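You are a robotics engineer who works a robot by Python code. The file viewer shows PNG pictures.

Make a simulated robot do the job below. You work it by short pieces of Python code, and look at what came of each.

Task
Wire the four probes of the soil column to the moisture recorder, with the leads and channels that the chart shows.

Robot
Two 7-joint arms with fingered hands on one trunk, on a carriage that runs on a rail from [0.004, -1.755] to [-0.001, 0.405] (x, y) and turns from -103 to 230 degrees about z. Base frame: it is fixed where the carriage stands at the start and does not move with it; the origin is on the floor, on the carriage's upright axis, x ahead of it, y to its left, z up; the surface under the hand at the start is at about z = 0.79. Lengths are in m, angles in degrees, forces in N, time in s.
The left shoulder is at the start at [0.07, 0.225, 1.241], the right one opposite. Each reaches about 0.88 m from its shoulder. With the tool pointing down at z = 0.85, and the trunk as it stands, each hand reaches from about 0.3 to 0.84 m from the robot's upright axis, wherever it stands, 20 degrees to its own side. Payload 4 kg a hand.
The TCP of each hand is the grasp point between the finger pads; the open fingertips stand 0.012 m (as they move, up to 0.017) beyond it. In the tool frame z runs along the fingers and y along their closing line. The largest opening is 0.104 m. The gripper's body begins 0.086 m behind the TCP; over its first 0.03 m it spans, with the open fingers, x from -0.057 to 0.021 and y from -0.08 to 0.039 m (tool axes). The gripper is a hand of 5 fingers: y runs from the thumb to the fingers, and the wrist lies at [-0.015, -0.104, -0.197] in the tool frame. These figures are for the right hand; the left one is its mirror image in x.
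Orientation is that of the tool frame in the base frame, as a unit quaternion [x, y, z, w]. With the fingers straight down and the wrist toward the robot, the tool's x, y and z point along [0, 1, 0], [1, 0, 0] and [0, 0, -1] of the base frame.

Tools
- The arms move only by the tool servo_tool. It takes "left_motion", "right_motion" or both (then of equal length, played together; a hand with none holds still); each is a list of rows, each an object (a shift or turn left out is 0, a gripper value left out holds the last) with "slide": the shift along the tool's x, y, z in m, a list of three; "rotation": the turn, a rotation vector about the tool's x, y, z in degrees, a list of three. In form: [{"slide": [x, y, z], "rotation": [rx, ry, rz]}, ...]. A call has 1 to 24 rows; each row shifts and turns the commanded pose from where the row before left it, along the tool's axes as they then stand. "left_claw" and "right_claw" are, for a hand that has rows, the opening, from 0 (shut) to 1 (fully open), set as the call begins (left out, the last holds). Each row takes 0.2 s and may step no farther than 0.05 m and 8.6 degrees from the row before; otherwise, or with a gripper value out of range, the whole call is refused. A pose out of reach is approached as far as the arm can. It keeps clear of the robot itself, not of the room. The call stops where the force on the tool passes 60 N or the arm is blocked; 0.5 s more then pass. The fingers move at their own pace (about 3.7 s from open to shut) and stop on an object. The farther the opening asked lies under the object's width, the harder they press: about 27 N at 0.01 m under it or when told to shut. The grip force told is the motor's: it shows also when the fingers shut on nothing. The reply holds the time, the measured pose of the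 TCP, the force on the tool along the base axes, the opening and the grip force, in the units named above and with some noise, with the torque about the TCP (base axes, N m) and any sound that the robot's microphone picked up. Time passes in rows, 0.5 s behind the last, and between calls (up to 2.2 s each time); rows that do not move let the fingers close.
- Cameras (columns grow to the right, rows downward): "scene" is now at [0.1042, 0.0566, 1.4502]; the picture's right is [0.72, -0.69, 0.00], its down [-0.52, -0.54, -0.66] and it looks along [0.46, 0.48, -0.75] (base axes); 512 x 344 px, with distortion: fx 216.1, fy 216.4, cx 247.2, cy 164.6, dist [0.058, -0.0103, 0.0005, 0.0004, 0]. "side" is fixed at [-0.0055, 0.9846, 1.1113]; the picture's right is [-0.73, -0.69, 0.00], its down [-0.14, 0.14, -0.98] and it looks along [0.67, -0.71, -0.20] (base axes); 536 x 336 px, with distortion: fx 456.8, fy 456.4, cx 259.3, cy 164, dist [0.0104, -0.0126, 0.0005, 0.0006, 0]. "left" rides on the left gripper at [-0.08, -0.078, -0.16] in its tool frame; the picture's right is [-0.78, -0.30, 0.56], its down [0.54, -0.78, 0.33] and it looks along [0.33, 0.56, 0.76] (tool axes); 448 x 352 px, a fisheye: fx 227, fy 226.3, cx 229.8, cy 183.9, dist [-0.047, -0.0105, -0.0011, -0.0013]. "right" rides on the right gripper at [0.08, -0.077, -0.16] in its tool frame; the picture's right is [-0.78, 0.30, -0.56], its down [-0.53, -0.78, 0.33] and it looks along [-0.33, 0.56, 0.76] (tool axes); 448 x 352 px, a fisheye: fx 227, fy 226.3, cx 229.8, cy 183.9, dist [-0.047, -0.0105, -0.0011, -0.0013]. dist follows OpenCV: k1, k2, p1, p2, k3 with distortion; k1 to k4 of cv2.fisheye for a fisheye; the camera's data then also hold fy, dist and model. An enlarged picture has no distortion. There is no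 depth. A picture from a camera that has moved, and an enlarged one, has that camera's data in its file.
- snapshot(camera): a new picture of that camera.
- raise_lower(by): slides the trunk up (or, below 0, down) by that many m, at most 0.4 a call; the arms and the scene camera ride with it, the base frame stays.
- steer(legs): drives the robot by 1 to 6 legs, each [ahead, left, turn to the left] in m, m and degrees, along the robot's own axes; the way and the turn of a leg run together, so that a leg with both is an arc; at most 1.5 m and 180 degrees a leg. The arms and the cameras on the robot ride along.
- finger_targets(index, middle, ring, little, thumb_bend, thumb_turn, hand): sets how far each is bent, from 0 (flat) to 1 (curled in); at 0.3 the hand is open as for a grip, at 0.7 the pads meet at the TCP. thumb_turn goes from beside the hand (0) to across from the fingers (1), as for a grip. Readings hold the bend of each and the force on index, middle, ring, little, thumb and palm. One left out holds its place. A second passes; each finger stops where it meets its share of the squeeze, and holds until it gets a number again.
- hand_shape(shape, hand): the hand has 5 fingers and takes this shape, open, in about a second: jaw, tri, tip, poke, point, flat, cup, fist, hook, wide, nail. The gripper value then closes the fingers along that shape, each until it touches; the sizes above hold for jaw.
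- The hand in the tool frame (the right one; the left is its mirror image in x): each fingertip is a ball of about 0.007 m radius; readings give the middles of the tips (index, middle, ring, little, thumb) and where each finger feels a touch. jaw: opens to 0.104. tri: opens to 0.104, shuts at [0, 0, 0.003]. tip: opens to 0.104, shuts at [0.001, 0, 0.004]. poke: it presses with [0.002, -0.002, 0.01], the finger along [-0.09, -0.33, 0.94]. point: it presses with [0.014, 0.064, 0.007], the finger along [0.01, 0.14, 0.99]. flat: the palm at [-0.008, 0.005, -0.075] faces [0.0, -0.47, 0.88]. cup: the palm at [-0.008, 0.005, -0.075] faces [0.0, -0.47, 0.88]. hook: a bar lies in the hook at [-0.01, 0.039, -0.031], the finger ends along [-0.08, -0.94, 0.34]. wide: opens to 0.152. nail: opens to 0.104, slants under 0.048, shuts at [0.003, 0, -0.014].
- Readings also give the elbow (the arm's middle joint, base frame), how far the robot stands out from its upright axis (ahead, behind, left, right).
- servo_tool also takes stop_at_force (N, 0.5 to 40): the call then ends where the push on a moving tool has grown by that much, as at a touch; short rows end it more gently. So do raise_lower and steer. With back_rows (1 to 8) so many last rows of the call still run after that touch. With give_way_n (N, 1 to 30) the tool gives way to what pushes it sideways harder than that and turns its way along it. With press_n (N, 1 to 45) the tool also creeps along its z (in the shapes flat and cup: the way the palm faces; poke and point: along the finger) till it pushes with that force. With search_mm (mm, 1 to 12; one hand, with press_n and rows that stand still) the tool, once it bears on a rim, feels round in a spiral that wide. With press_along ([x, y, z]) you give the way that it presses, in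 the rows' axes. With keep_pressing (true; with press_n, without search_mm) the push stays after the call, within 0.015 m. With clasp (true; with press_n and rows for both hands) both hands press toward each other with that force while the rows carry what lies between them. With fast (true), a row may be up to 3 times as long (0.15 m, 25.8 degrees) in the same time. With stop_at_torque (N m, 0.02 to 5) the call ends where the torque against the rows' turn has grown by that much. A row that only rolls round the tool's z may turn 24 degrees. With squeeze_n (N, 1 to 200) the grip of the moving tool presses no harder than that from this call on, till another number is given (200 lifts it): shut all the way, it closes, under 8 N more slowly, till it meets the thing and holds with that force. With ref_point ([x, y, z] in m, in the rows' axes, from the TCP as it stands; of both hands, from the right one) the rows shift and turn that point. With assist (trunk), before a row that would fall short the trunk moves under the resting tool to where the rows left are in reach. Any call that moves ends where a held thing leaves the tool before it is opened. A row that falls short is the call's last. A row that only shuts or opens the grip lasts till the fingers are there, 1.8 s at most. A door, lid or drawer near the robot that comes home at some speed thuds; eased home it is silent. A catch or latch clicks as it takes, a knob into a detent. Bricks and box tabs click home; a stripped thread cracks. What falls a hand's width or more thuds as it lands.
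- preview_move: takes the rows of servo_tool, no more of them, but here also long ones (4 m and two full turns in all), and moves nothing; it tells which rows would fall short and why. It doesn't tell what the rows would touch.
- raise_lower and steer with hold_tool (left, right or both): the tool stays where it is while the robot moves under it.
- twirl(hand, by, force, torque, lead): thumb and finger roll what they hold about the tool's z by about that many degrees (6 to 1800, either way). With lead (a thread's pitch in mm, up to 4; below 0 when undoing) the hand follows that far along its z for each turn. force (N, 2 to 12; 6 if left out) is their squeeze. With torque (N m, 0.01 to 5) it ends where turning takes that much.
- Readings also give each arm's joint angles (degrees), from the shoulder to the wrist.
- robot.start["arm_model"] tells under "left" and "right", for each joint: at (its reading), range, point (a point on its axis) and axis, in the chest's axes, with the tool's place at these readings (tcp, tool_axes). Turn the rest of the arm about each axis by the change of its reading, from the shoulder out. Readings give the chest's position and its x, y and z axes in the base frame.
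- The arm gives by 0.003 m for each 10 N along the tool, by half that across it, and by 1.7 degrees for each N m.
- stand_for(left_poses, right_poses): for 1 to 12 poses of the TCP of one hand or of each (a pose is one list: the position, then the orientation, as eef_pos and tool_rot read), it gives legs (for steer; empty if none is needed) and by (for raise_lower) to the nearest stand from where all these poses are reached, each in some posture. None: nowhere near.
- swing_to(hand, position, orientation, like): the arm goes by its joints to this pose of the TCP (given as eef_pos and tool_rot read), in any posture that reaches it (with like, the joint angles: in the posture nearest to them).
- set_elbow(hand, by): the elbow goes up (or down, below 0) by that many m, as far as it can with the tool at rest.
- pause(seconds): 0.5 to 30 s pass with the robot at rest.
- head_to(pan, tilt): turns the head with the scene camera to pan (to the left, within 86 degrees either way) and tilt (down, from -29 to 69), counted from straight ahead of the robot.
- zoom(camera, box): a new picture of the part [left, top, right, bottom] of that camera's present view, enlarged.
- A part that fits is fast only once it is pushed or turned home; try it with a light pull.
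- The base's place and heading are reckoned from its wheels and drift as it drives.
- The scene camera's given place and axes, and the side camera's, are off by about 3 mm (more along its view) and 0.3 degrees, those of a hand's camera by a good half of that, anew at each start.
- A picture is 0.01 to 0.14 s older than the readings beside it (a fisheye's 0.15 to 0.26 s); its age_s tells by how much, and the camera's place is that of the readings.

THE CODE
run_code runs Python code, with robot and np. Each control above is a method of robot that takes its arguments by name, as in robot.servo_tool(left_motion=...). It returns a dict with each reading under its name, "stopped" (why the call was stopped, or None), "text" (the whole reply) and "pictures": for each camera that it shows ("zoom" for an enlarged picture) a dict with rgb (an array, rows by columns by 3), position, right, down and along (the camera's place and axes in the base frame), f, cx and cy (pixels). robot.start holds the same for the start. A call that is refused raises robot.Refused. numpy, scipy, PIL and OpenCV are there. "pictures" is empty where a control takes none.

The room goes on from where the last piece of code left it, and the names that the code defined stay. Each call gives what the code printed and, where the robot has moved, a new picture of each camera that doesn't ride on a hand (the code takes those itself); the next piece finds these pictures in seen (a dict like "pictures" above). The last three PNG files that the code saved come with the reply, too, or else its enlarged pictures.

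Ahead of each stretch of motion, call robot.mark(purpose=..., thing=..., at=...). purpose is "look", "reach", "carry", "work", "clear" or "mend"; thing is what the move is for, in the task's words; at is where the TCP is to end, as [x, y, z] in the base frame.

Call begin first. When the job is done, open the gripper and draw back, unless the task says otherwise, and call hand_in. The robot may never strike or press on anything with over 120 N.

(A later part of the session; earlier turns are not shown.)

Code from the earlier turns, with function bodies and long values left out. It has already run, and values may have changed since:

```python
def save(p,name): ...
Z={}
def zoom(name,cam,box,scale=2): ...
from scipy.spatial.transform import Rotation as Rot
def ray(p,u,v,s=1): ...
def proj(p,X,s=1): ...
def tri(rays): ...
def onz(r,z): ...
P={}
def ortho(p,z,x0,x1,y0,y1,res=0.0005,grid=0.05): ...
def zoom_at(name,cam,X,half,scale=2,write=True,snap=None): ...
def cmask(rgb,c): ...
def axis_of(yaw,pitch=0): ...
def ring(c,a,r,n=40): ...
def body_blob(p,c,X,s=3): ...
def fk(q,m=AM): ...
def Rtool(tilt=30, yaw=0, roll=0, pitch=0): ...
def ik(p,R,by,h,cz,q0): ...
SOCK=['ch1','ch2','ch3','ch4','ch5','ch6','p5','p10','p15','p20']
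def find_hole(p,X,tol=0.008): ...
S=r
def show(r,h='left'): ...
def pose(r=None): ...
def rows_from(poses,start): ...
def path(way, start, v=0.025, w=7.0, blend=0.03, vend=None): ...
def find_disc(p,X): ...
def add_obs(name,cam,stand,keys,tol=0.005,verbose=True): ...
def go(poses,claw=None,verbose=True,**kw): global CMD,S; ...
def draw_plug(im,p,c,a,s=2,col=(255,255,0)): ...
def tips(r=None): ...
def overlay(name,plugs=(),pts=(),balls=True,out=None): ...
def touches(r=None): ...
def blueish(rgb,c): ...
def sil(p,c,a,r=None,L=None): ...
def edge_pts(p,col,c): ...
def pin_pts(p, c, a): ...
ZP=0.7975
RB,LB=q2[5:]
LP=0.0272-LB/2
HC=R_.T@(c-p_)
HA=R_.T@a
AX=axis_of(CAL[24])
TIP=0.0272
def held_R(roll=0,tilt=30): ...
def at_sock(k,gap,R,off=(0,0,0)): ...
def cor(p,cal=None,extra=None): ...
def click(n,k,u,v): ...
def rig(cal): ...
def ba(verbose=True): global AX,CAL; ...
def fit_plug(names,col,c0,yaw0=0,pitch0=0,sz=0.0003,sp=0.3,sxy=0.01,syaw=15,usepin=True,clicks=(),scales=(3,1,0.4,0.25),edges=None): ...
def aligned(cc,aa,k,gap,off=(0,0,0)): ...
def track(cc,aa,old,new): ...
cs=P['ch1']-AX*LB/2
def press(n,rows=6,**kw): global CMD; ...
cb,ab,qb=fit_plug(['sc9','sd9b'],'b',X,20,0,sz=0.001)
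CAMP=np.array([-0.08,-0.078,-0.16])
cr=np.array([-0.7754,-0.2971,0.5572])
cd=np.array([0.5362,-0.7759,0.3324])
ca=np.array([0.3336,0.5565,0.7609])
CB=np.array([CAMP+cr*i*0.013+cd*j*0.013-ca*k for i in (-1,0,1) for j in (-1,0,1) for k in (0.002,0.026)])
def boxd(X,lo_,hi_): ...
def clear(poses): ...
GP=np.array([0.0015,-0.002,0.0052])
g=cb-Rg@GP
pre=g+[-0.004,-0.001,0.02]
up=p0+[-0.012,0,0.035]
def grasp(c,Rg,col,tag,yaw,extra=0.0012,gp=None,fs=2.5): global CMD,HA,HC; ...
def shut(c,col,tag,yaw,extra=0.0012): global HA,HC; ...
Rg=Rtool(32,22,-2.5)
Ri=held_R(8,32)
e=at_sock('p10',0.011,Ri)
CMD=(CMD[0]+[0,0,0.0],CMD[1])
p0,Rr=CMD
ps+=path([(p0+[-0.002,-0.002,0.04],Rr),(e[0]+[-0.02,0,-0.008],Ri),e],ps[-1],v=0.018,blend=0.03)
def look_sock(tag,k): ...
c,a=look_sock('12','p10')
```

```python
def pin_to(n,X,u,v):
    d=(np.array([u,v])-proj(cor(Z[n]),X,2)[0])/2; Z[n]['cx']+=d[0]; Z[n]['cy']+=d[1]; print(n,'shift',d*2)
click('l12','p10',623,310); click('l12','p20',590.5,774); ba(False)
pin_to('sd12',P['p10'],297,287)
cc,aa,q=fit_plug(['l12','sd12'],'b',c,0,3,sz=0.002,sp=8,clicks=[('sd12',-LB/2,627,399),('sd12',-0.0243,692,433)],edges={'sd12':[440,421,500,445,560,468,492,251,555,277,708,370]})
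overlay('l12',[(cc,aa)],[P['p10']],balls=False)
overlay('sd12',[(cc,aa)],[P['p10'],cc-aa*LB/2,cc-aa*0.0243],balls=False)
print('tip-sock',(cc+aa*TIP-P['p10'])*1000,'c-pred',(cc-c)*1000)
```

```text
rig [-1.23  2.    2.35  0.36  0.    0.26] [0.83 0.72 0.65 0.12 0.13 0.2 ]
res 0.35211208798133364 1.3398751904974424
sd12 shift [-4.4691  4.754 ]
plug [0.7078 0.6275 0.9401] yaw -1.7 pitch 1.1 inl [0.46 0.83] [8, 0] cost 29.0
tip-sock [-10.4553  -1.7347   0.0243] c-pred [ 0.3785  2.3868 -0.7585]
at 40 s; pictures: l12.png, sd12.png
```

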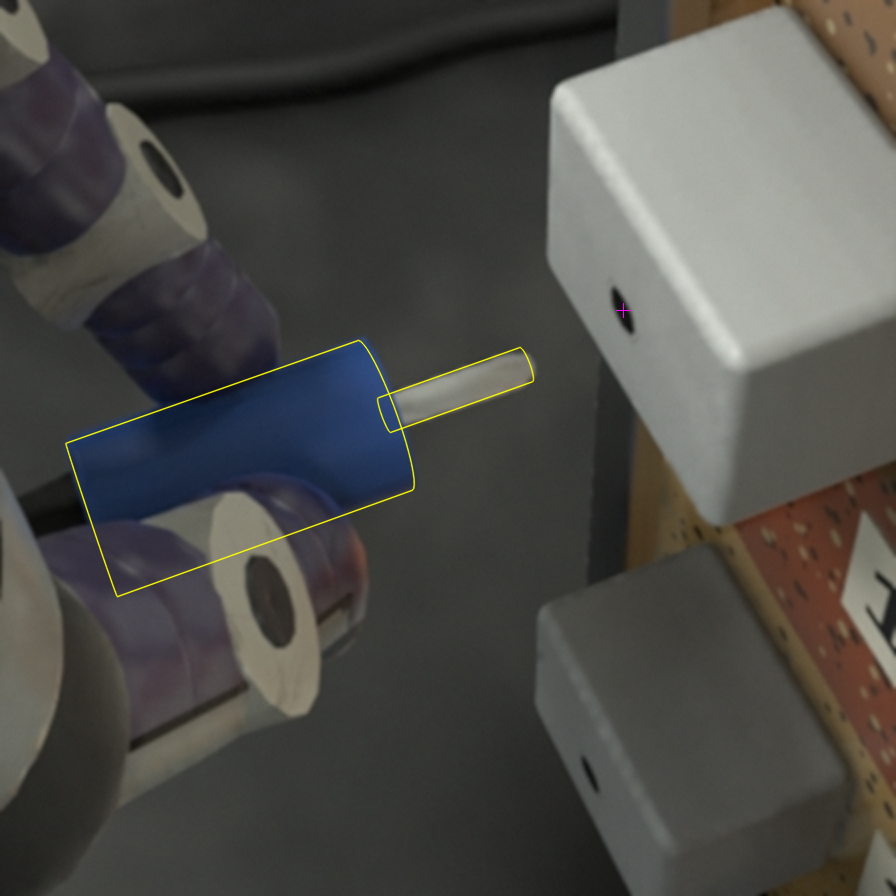

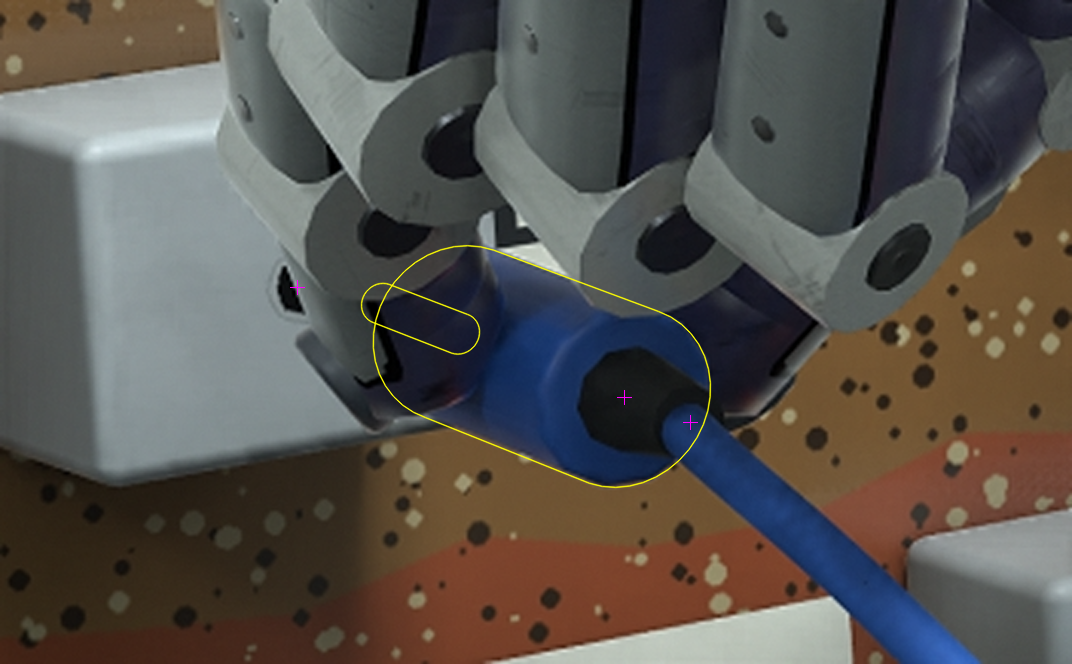

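```python
cc,aa,q=fit_plug(['l12','sd12'],'b',c,0,2.2,sz=0.002,sp=0.2,clicks=[('sd12',-LB/2,627,399),('sd12',-0.0243,692,433)],edges={'sd12':[440,421,500,445,560,468,492,251,555,277,708,370]})
print('tip-sock',(cc+aa*TIP-P['p10'])*1000)
def seated_look(tag,k):
    cs=P[k]-AX*LB/2
    zoom_at('l'+tag,'left',cs+AX*0.008,38); zoom_at('sd'+tag,'side',cs,24)
    overlay('sd'+tag,[(cs,AX)],[P[k],cs-AX*LB/2,cs-AX*0.0243],balls=False)
def insert(cc,aa,k,thing,tag,off=(0,0,0),fin=4,fhome=15):
    e=aligned(cc,aa,k,0.004,off)
    robot.mark(purpose='work',thing=thing,at=(pose()[0]+e[0]-CMD[0]+AX*0.018).tolist())
    ps=path([e],CMD,v=0.003,blend=0.002)+[(e[0]+AX*0.002*i,e[1]) for i in range(1,6)]
    go(ps,stop_at_force=fin)
    if S['stopped'] or S['left_ft_force'][0]<-fin: print('RIM?')
    else:
        go([(CMD[0]+AX*0.0025*i,CMD[1]) for i in range(1,9)],stop_at_force=fhome)
    seated_look(tag,k)
insert(cc,aa,'p10','blue lead plug into the 10 cm probe','13')
```

```text
plug [0.7078 0.6275 0.9401] yaw -1.6 pitch 1.9 inl [0.39 0.67] [8, 0] cost 33.4
tip-sock [-10.4163  -1.7744   0.3115]
t 42.4 stopped stopped in row 9 (left hand): the force on the tool changed by as much as was asked; the commanded pose now lies on the row's line, as far along as the tool got pos [0.7211, 0.6283, 0.9472] F [0.1, -0.9, -0.6] T [0.0, 0.0, -0.03] w 0.007 gf 21.6 ff [17.9, 0.1, 0.0, 0.1, 18.9, 0.1]
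 bend [0.68, 1.0, 1.0, 1.0, 0.67, 1.0] tips [[-0.0012, 0.0091, 0.0036], [0.0078, -0.0014, -0.0594], [0.0247, -0.0035, -0.0654], [0.0383, -0.0053, -0.0711], [0.0001, -0.0116, 0.0032]]
 q [7.2, 30.4, 31.8, 97.5, -21.8, -90.1, 91.0] elbow [0.3175, 0.5268, 0.959] chest [-0.001, 0.251, 1.2422]
  left_touch [[0.0, 0.0054, 0.0048], None, None, None, [0.001, -0.0073, 0.0046]]
  left joints allow a turn about the tool's z of [100.0, -160.0]
  stopped in row 9 (left hand) the force on the tool changed by as much as was asked; the commanded pose now lies on the row's line, as far along as the tool got
 err mm [-0.8 -1.4  1. ] deg [-0.25  0.03 -0.35]
RIM?
at 42 s; pictures: scene, side, l13.png, sd13.png
```

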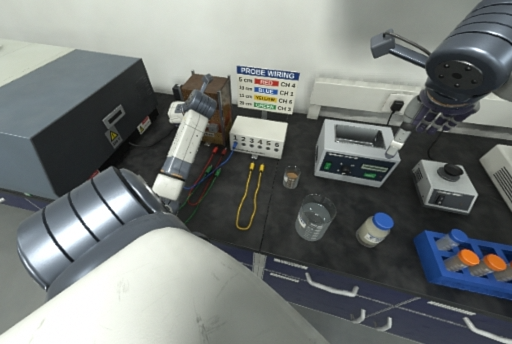

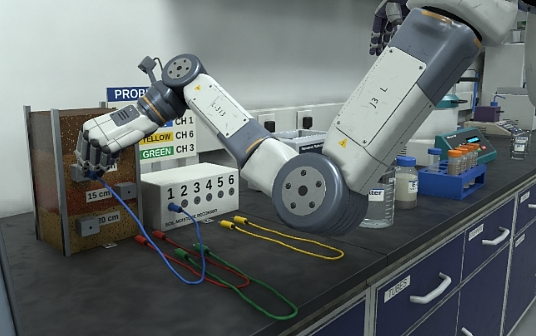

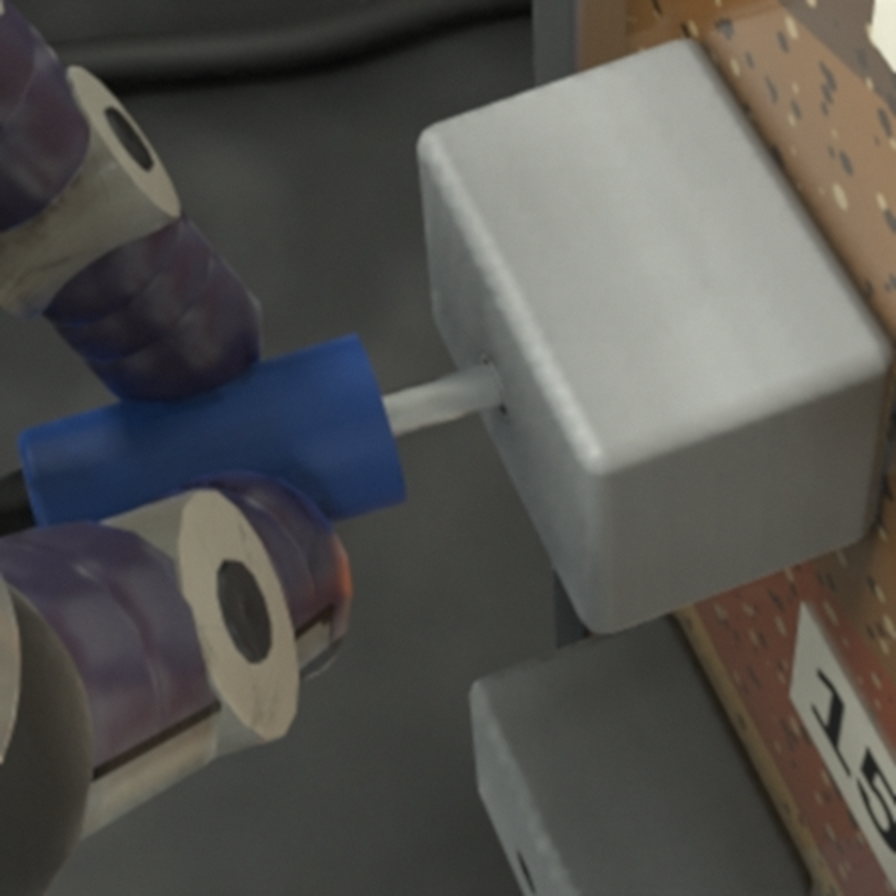

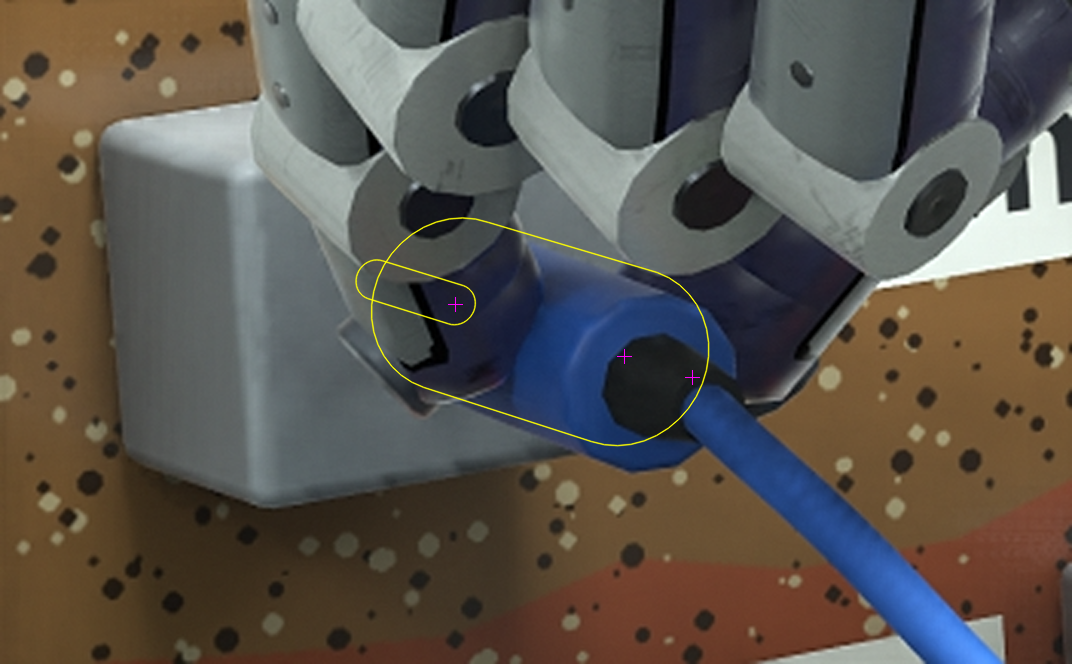

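```python
pin_to('l13',P['p10'],494,385); Z['sd13']['cx']-=2.3; Z['sd13']['cy']+=2.3
c=P['p10']-AX*0.023
cc,aa,q=fit_plug(['l13','sd13'],'b',c,-4,0,sz=0.002,sp=5,clicks=[('sd13',-LB/2,653,384),('sd13',-0.0243,715,413)],edges={'sd13':[460,412,520,434,600,462,545,246,610,267,736,365]},usepin=False)
overlay('l13',[(cc,aa)],[P['p10']],balls=False); overlay('sd13',[(cc,aa)],[P['p10'],cc-aa*LB/2,cc-aa*0.0243],balls=False)
print('tip-sock',(cc+aa*TIP-P['p10'])*1000,(cc-P['p10'])*1000)
```

```text
l13 shift [-0.88    4.7656]
plug [0.7218 0.6303 0.941 ] yaw -2.1 pitch 0.5 inl [0.38 0.83] [0, 0] cost 23.3
tip-sock [3.5317 0.8068 0.5476] [-23.6482   1.8234   0.3051]
at 42 s; pictures: l13.png, sd13.png
```

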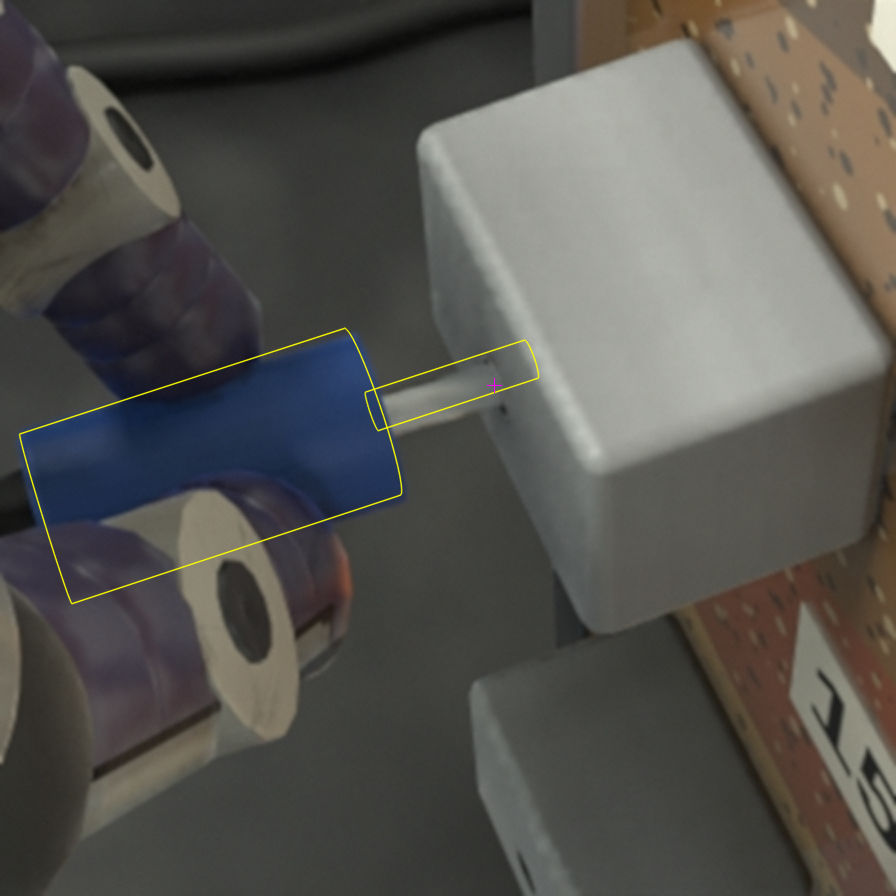

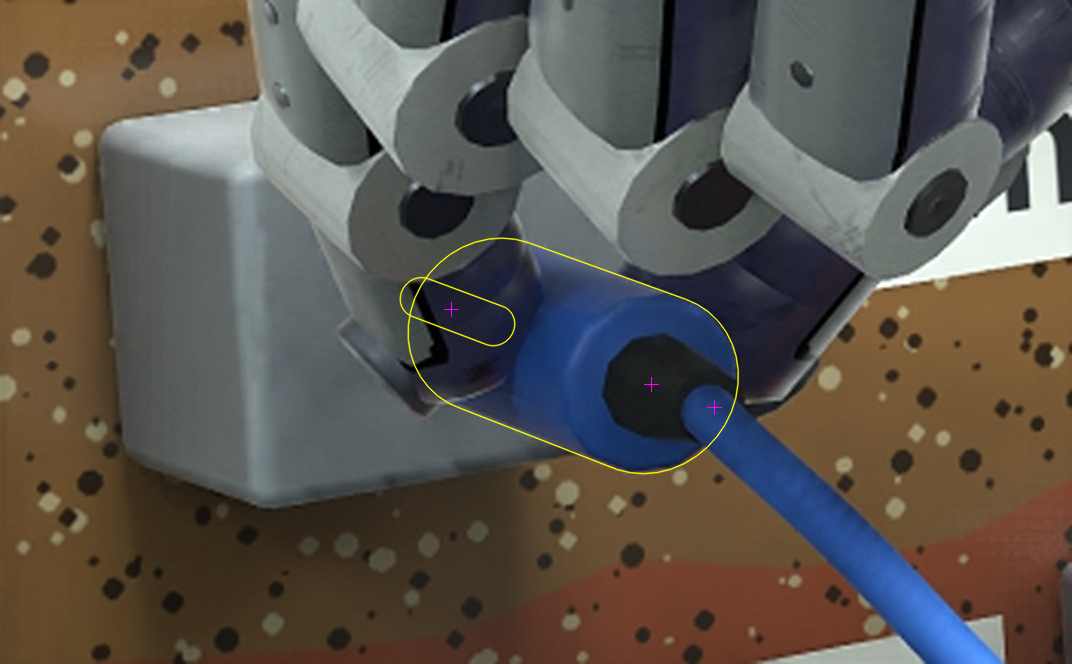

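```python
o=np.array([0,-0.0015,-0.0003])
go([(CMD[0]+o+AX*d,CMD[1]) for d in [0.001]+list(np.arange(0.0035,0.024,0.0025))],stop_at_force=15)
seated_look('14','p10')
```

```text
t 45.2 stopped stopped in row 10 (left hand): the force on the tool changed by as much as was asked; the commanded pose now lies on the row's line, as far along as the tool got pos [0.7367, 0.6269, 0.9529] F [-6.7, -2.6, 4.8] T [-0.07, 0.05, 0.04] w 0.0006 gf 4.9 ff [9.2, 0.1, 0.0, 0.1, 8.6, 0.0]
 bend [0.7, 0.95, 0.97, 0.98, 0.71, 1.0] tips [[-0.0013, 0.0039, 0.0037], [0.0078, -0.003, -0.0498], [0.0248, -0.0072, -0.0581], [0.0365, -0.0069, -0.065], [-0.0011, -0.005, 0.0016]]
 q [10.6, 31.4, 30.2, 93.8, -22.5, -89.5, 91.0] elbow [0.3355, 0.5272, 0.9635] chest [-0.0031, 0.2502, 1.2426]
  left_touch [[-0.0035, 0.004, 0.0083], None, None, None, [0.0005, -0.0035, 0.0066]]
  left joints allow a turn about the tool's z of [110.0, -150.0]
  stopped in row 10 (left hand) the force on the tool changed by as much as was asked; the commanded pose now lies on the row's line, as far along as the tool got
 err mm [-7.9 -0.   6. ] deg [-0.07  0.02  0.22]
at 45 s; pictures: scene, side, l14.png, sd14.png
```

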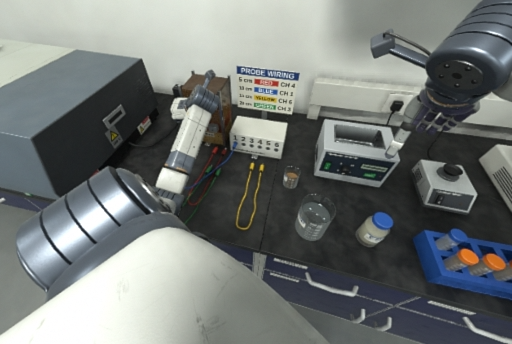

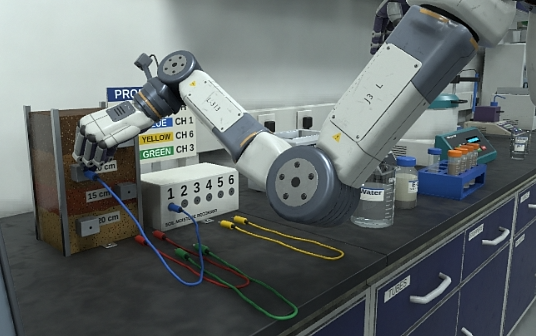

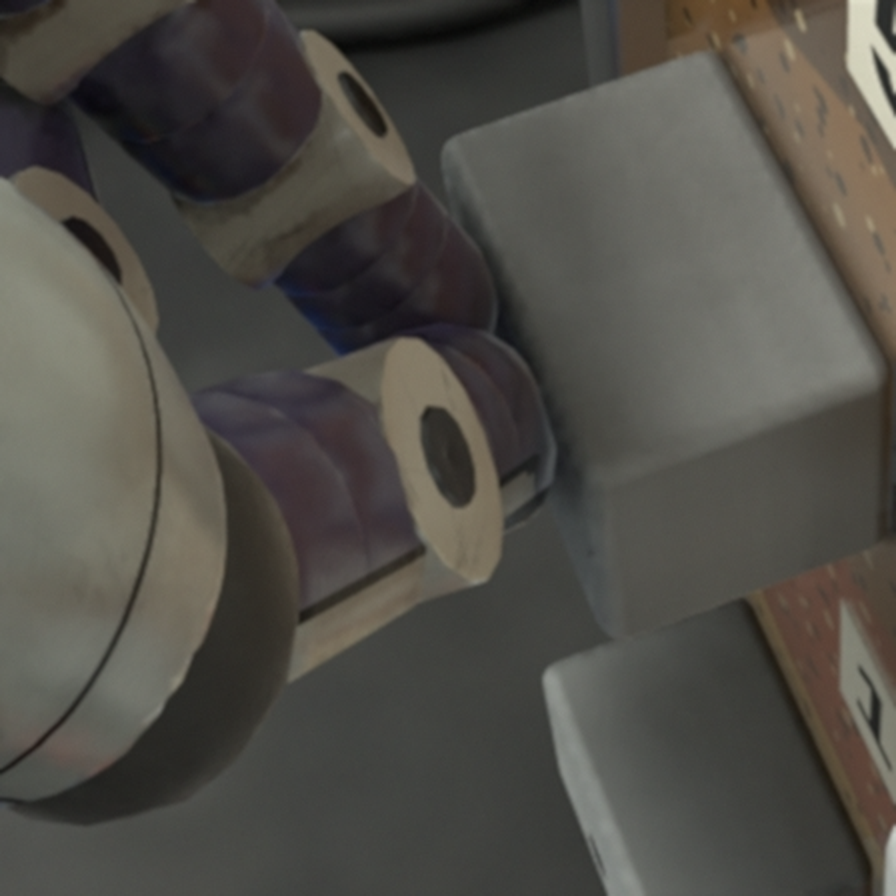

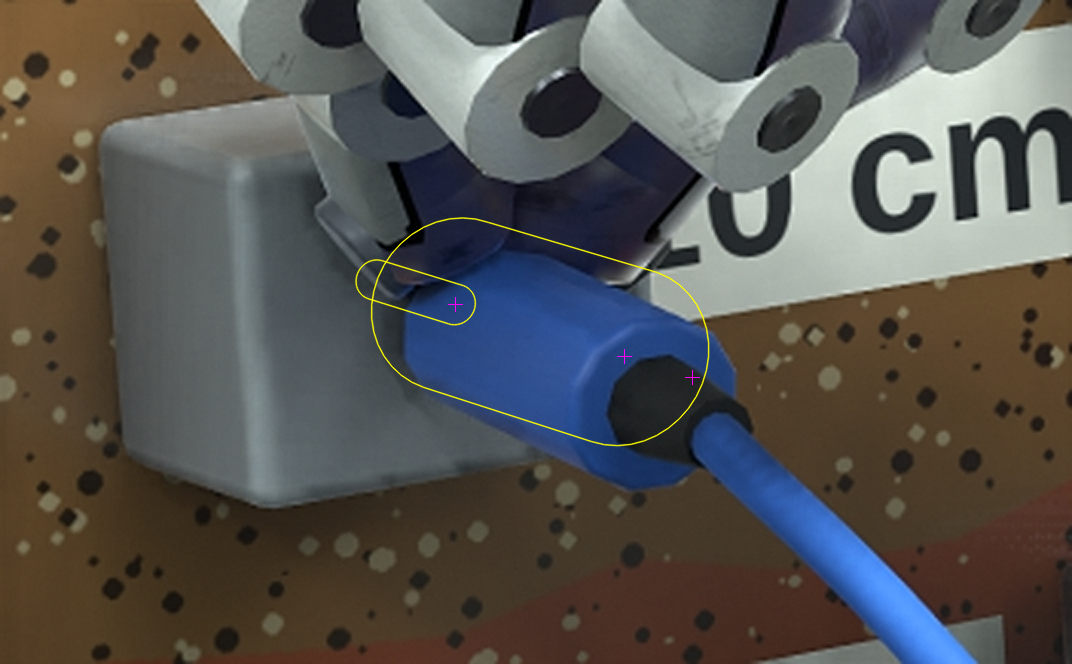

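```python
robot.mark(purpose='mend',thing='blue lead plug in the 10 cm probe',at=[0.725,0.627,0.943])
p0,Rr=CMD
ps=[(p0+np.array(d)*1e-3,Rr) for d in [(-2,0,0),(-3,0,0),(-3,0,0),(-3,0,0),(-6,0,-1.5),(-10,0,-3.5),(-13,0,-5)]]
go(ps,claw=0.21)
seated_look('15','p10'); overlay('sd15',[(P['p10']-AX*LB/2,AX)],[P['p10']],balls=True)
```

```text
t 47.1 stopped None pos [0.7267, 0.627, 0.941] F [0.8, -0.1, -0.2] T [-0.03, -0.01, -0.01] w 0.0205 gf 0.1 ff [0.0, 0.1, 0.1, 0.0, 0.1, 0.1]
 bend [0.61, 0.93, 0.95, 0.96, 0.62, 1.0] tips [[-0.0002, 0.0188, 0.0039], [0.0093, -0.0043, -0.0471], [0.0253, -0.0067, -0.0564], [0.0361, -0.008, -0.0615], [-0.0007, -0.0191, 0.0027]]
 q [8.2, 30.1, 31.3, 95.9, -22.6, -89.2, 91.2] elbow [0.3224, 0.5245, 0.9555] chest [-0.0001, 0.251, 1.2423]
  left joints allow a turn about the tool's z of [110.0, -160.0]
 err mm [ 3.   0.1 -6.9] deg [0. 0. 0.]
at 47 s; pictures: scene, side, l15.png, sd15.png
```

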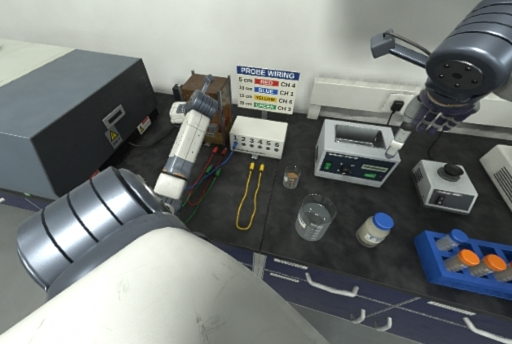

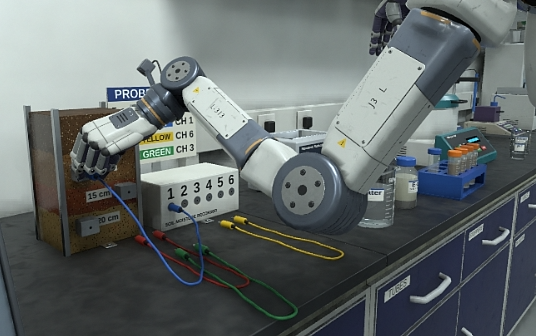

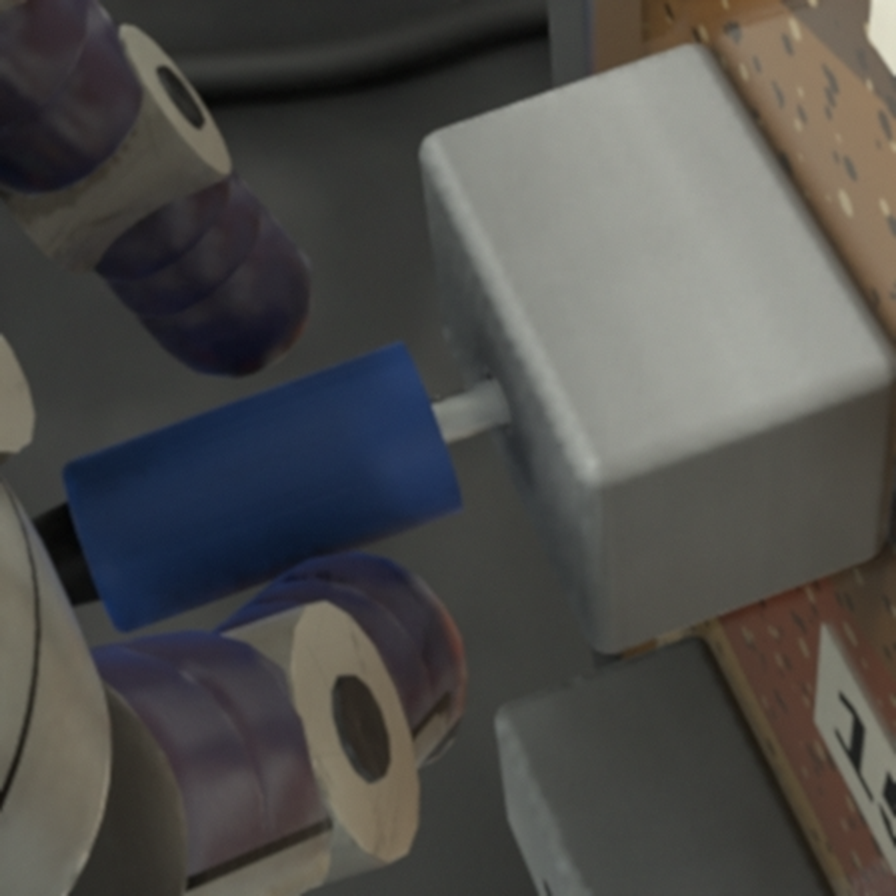

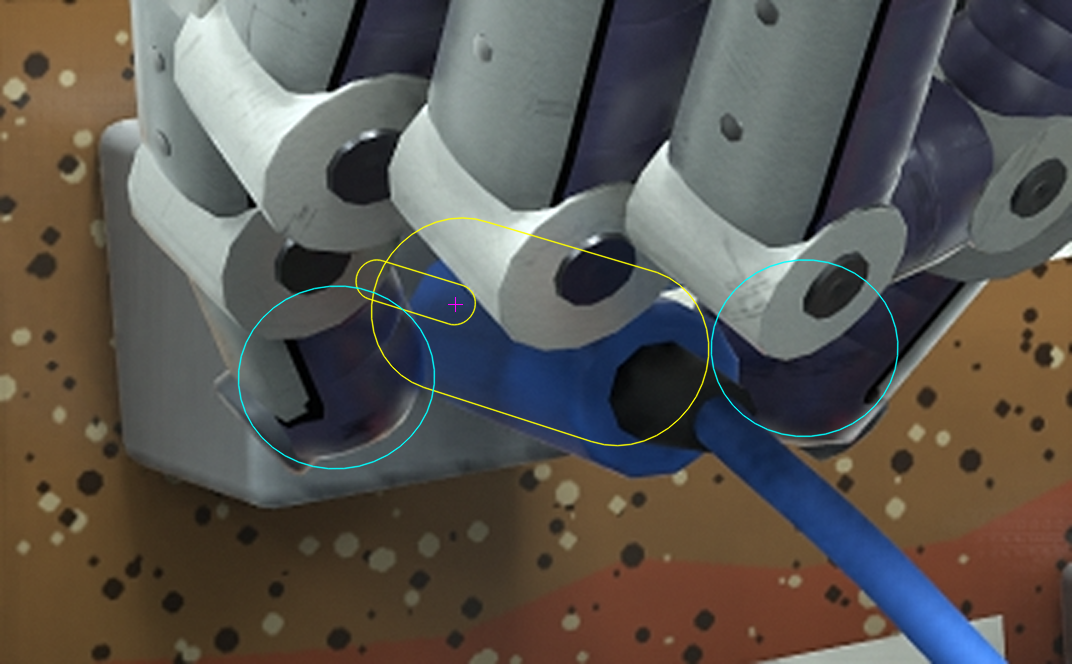

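```python
CMD=pose(); p0,Rr=CMD
go([(p0+np.array([-2.5,0.5,1.3])*1e-3,Rr)]*5,claw=0.0); print(touches())
robot.mark(purpose='work',thing='blue lead plug into the 10 cm probe',at=[0.731,0.627,0.943])
def press(n,rows=6,d=(0,0,0),**kw):
    st=pose()[0]; go([(CMD[0]+np.array(d),CMD[1])]*rows,press_n=n,press_along=(CMD[1].T@AX).tolist(),**kw); print('moved',(pose()[0]-st)*1000)
if S['left_finger_force']>15:
    press(14,10,d=(0,0,0.0005))
seated_look('16','p10')
```

```text
t 48.6 stopped None pos [0.7256, 0.6276, 0.9437] F [0.4, -1.0, -0.2] T [-0.04, -0.03, -0.02] w 0.0068 gf 26.1 ff [25.6, 0.1, 0.0, 0.0, 26.1, 0.0]
 bend [0.68, 0.97, 0.99, 1.0, 0.66, 1.0] tips [[-0.0015, 0.0098, 0.0037], [0.0094, -0.0038, -0.0538], [0.0254, -0.0068, -0.0607], [0.0359, -0.0067, -0.067], [0.0001, -0.0112, 0.0028]]
 q [7.9, 30.0, 31.6, 96.5, -22.5, -89.4, 91.0] elbow [0.3216, 0.5243, 0.9572] chest [0.0, 0.2508, 1.2423]
  left_mean force [0.08, -0.2, -0.02]
  left_touch [[-0.0007, 0.0058, 0.0034], None, None, None, [0.0002, -0.0073, 0.0039]]
  right_mean force [0.02, -0.01, 0.17]
  left joints allow a turn about the tool's z of [100.0, -160.0]
 err mm [1.4 0.1 1.4] deg [0. 0. 0.]
[array([0.728 , 0.6337, 0.9419]), array([0.7272, 0.6208, 0.9393])]
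t 50.8 stopped None pos [0.7269, 0.6273, 0.9449] F [-14.3, -0.9, 0.0] T [0.0, 0.04, 0.07] w 0.0065 gf 26.9 ff [25.4, 0.0, 0.1, 0.0, 27.4, 0.0]
 bend [0.68, 1.0, 1.0, 1.0, 0.66, 1.0] tips [[-0.0015, 0.0098, 0.0037], [0.0085, -0.0031, -0.0581], [0.0248, -0.0039, -0.0662], [0.0373, -0.0057, -0.07], [0.0027, -0.0116, 0.0021]]
 q [9.1, 30.4, 31.1, 95.0, -22.8, -89.5, 90.9] elbow [0.3262, 0.5247, 0.9616] chest [-0.0037, 0.2497, 1.2418]
  left_mean force [-11.5, -0.95, 0.29]
  left_touch [[0.0002, 0.0061, 0.0042], None, None, None, [0.0013, -0.0074, 0.0033]]
  right_mean force [0.01, -0.1, -0.17]
  left joints allow a turn about the tool's z of [110.0, -150.0]
 err mm [ 2.7 -0.2  2.1] deg [0.06 0.31 0.27]
moved [ 1.3 -0.3  1.2]
at 51 s; pictures: scene, side, l16.png, sd16.png
```

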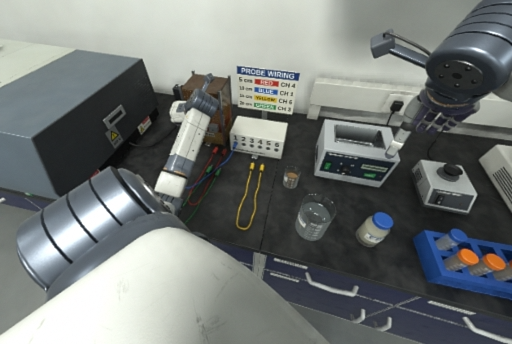

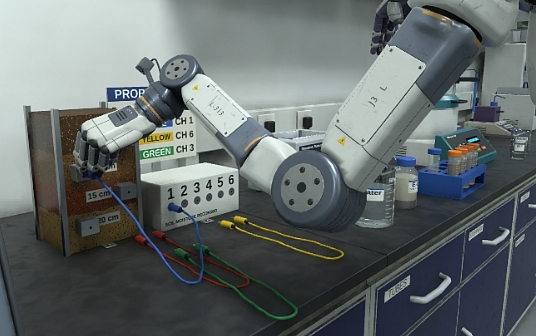

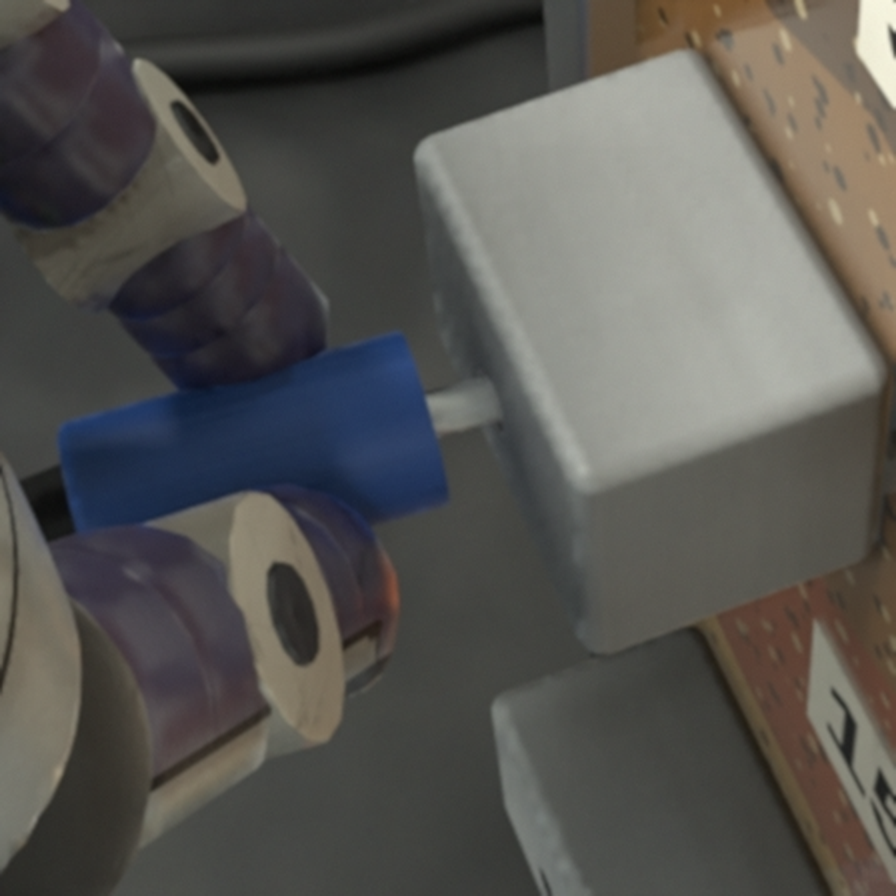

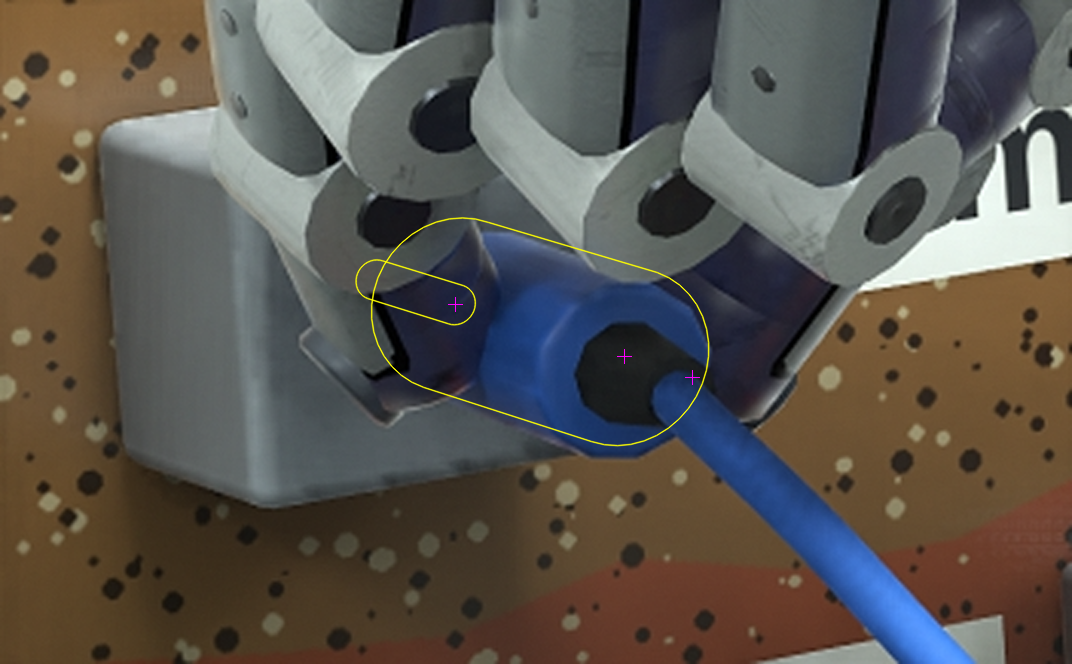

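```python
p0,Rr=CMD; st=pose()[0]; Rz=lambda d:Rot.from_euler('z',d,degrees=True).as_matrix()
ps=[(p0+[0,-0.0005*i,0],Rz(1.0*i)@Rr) for i in (1,2,3,4,4,4,4)]
go(ps,press_n=15,press_along=(Rr.T@AX).tolist()); print((pose()[0]-st)*1000)
seated_look('17','p10')
```

```text
t 52.4 stopped None pos [0.7305, 0.6267, 0.9444] F [-8.3, 0.2, 1.0] T [0.02, 0.02, -0.01] w 0.0065 gf 27.1 ff [26.8, 0.0, 0.1, 0.1, 26.2, 0.1]
 bend [0.68, 1.0, 1.0, 1.0, 0.66, 1.0] tips [[-0.0015, 0.0098, 0.0037], [0.0085, -0.0031, -0.0581], [0.0248, -0.0039, -0.0662], [0.0373, -0.0057, -0.07], [0.0005, -0.0119, 0.0031]]
 q [11.8, 30.1, 29.4, 92.7, -26.1, -91.6, 93.4] elbow [0.3364, 0.5139, 0.9617] chest [-0.0029, 0.25, 1.2411]
  left_mean force [-9.6, 0.73, 0.01]
  left_touch [[-0.001, 0.0061, 0.0038], None, None, None, [0.0016, -0.0064, 0.0022]]
  right_mean force [0.67, -0.16, -0.18]
  left joints allow a turn about the tool's z of [110.0, -150.0]
  heard snap
 err mm [ 3.6  1.4 -0.5] deg [ 0.32  0.34 -0.21]
[ 3.6 -0.6 -0.5]
at 52 s; pictures: scene, side, l17.png, sd17.png
```

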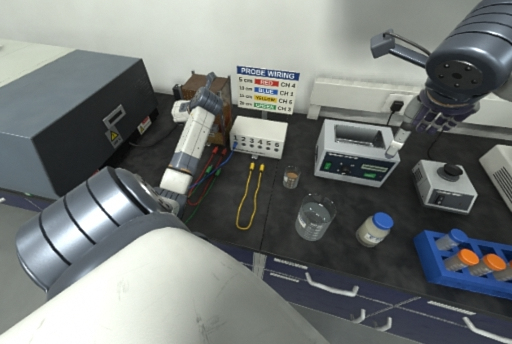

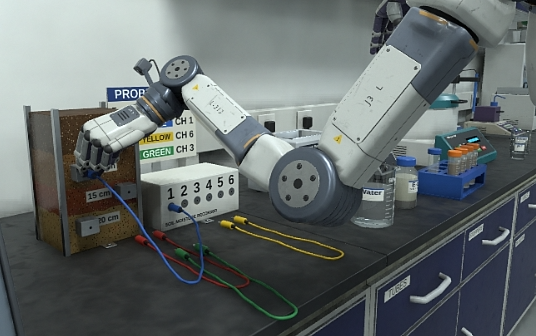

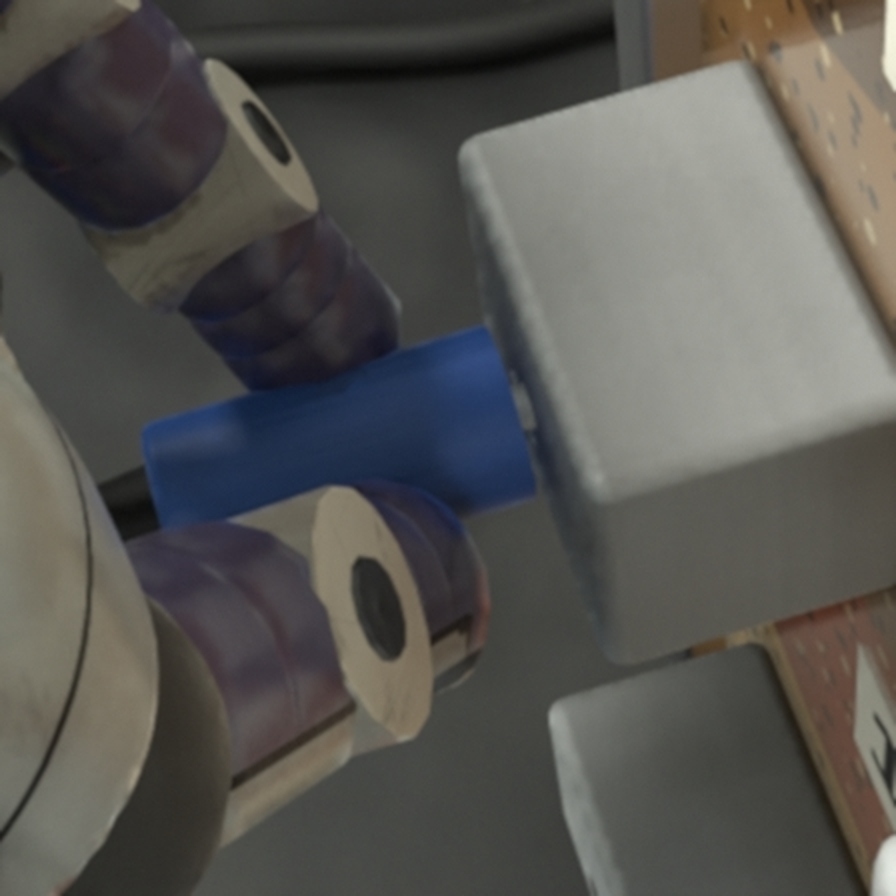

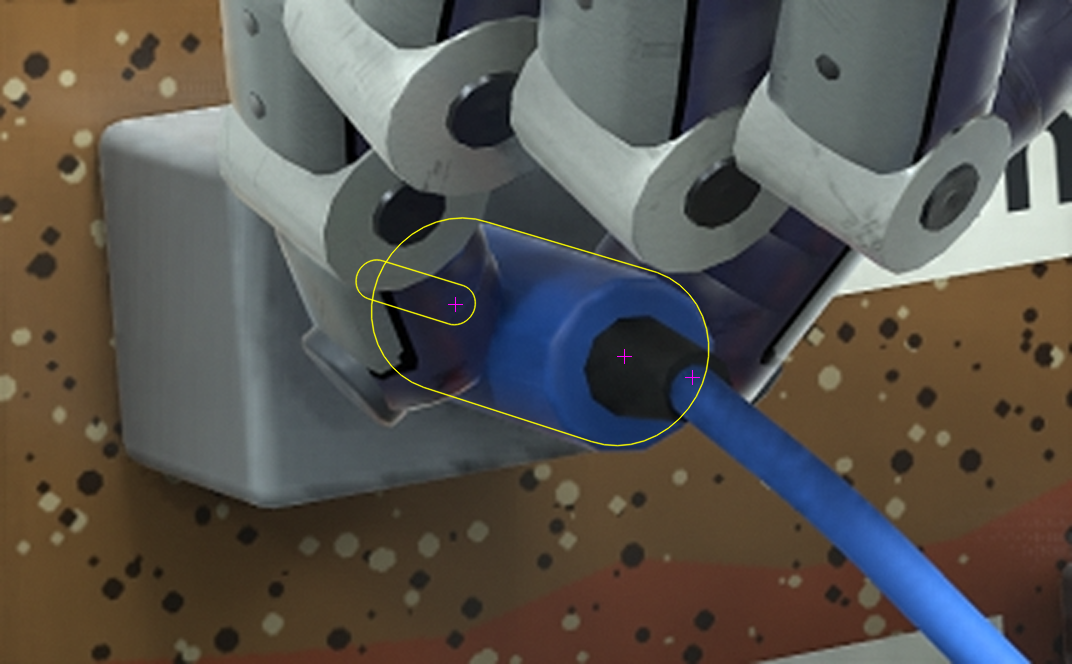

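```python
press(16,6)
seated_look('18','p10')
```

```text
t 53.9 stopped None pos [0.7318, 0.6263, 0.944] F [-16.5, -1.3, 0.8] T [-0.01, 0.04, 0.01] w 0.0065 gf 27.2 ff [25.7, 0.0, 0.0, 0.0, 26.8, 0.1]
 bend [0.68, 1.0, 1.0, 1.0, 0.66, 1.0] tips [[-0.0015, 0.0098, 0.0037], [0.0085, -0.0031, -0.0581], [0.0248, -0.0039, -0.0662], [0.0373, -0.0057, -0.07], [0.0014, -0.0123, 0.002]]
 q [12.3, 30.3, 29.2, 91.9, -26.2, -91.6, 93.3] elbow [0.342, 0.5158, 0.964] chest [-0.0035, 0.2503, 1.2418]
  left_mean force [-12.78, -0.4, 0.46]
  left_touch [[-0.0015, 0.0051, 0.0039], None, None, None, [0.0005, -0.0072, 0.0034]]
  right_mean force [0.17, 0.1, -0.19]
  left joints allow a turn about the tool's z of [110.0, -140.0]
 err mm [ 1.3 -0.4 -0.4] deg [0. 0. 0.]
moved [ 1.3 -0.4 -0.4]
at 54 s; pictures: scene, side, l18.png, sd18.png
```

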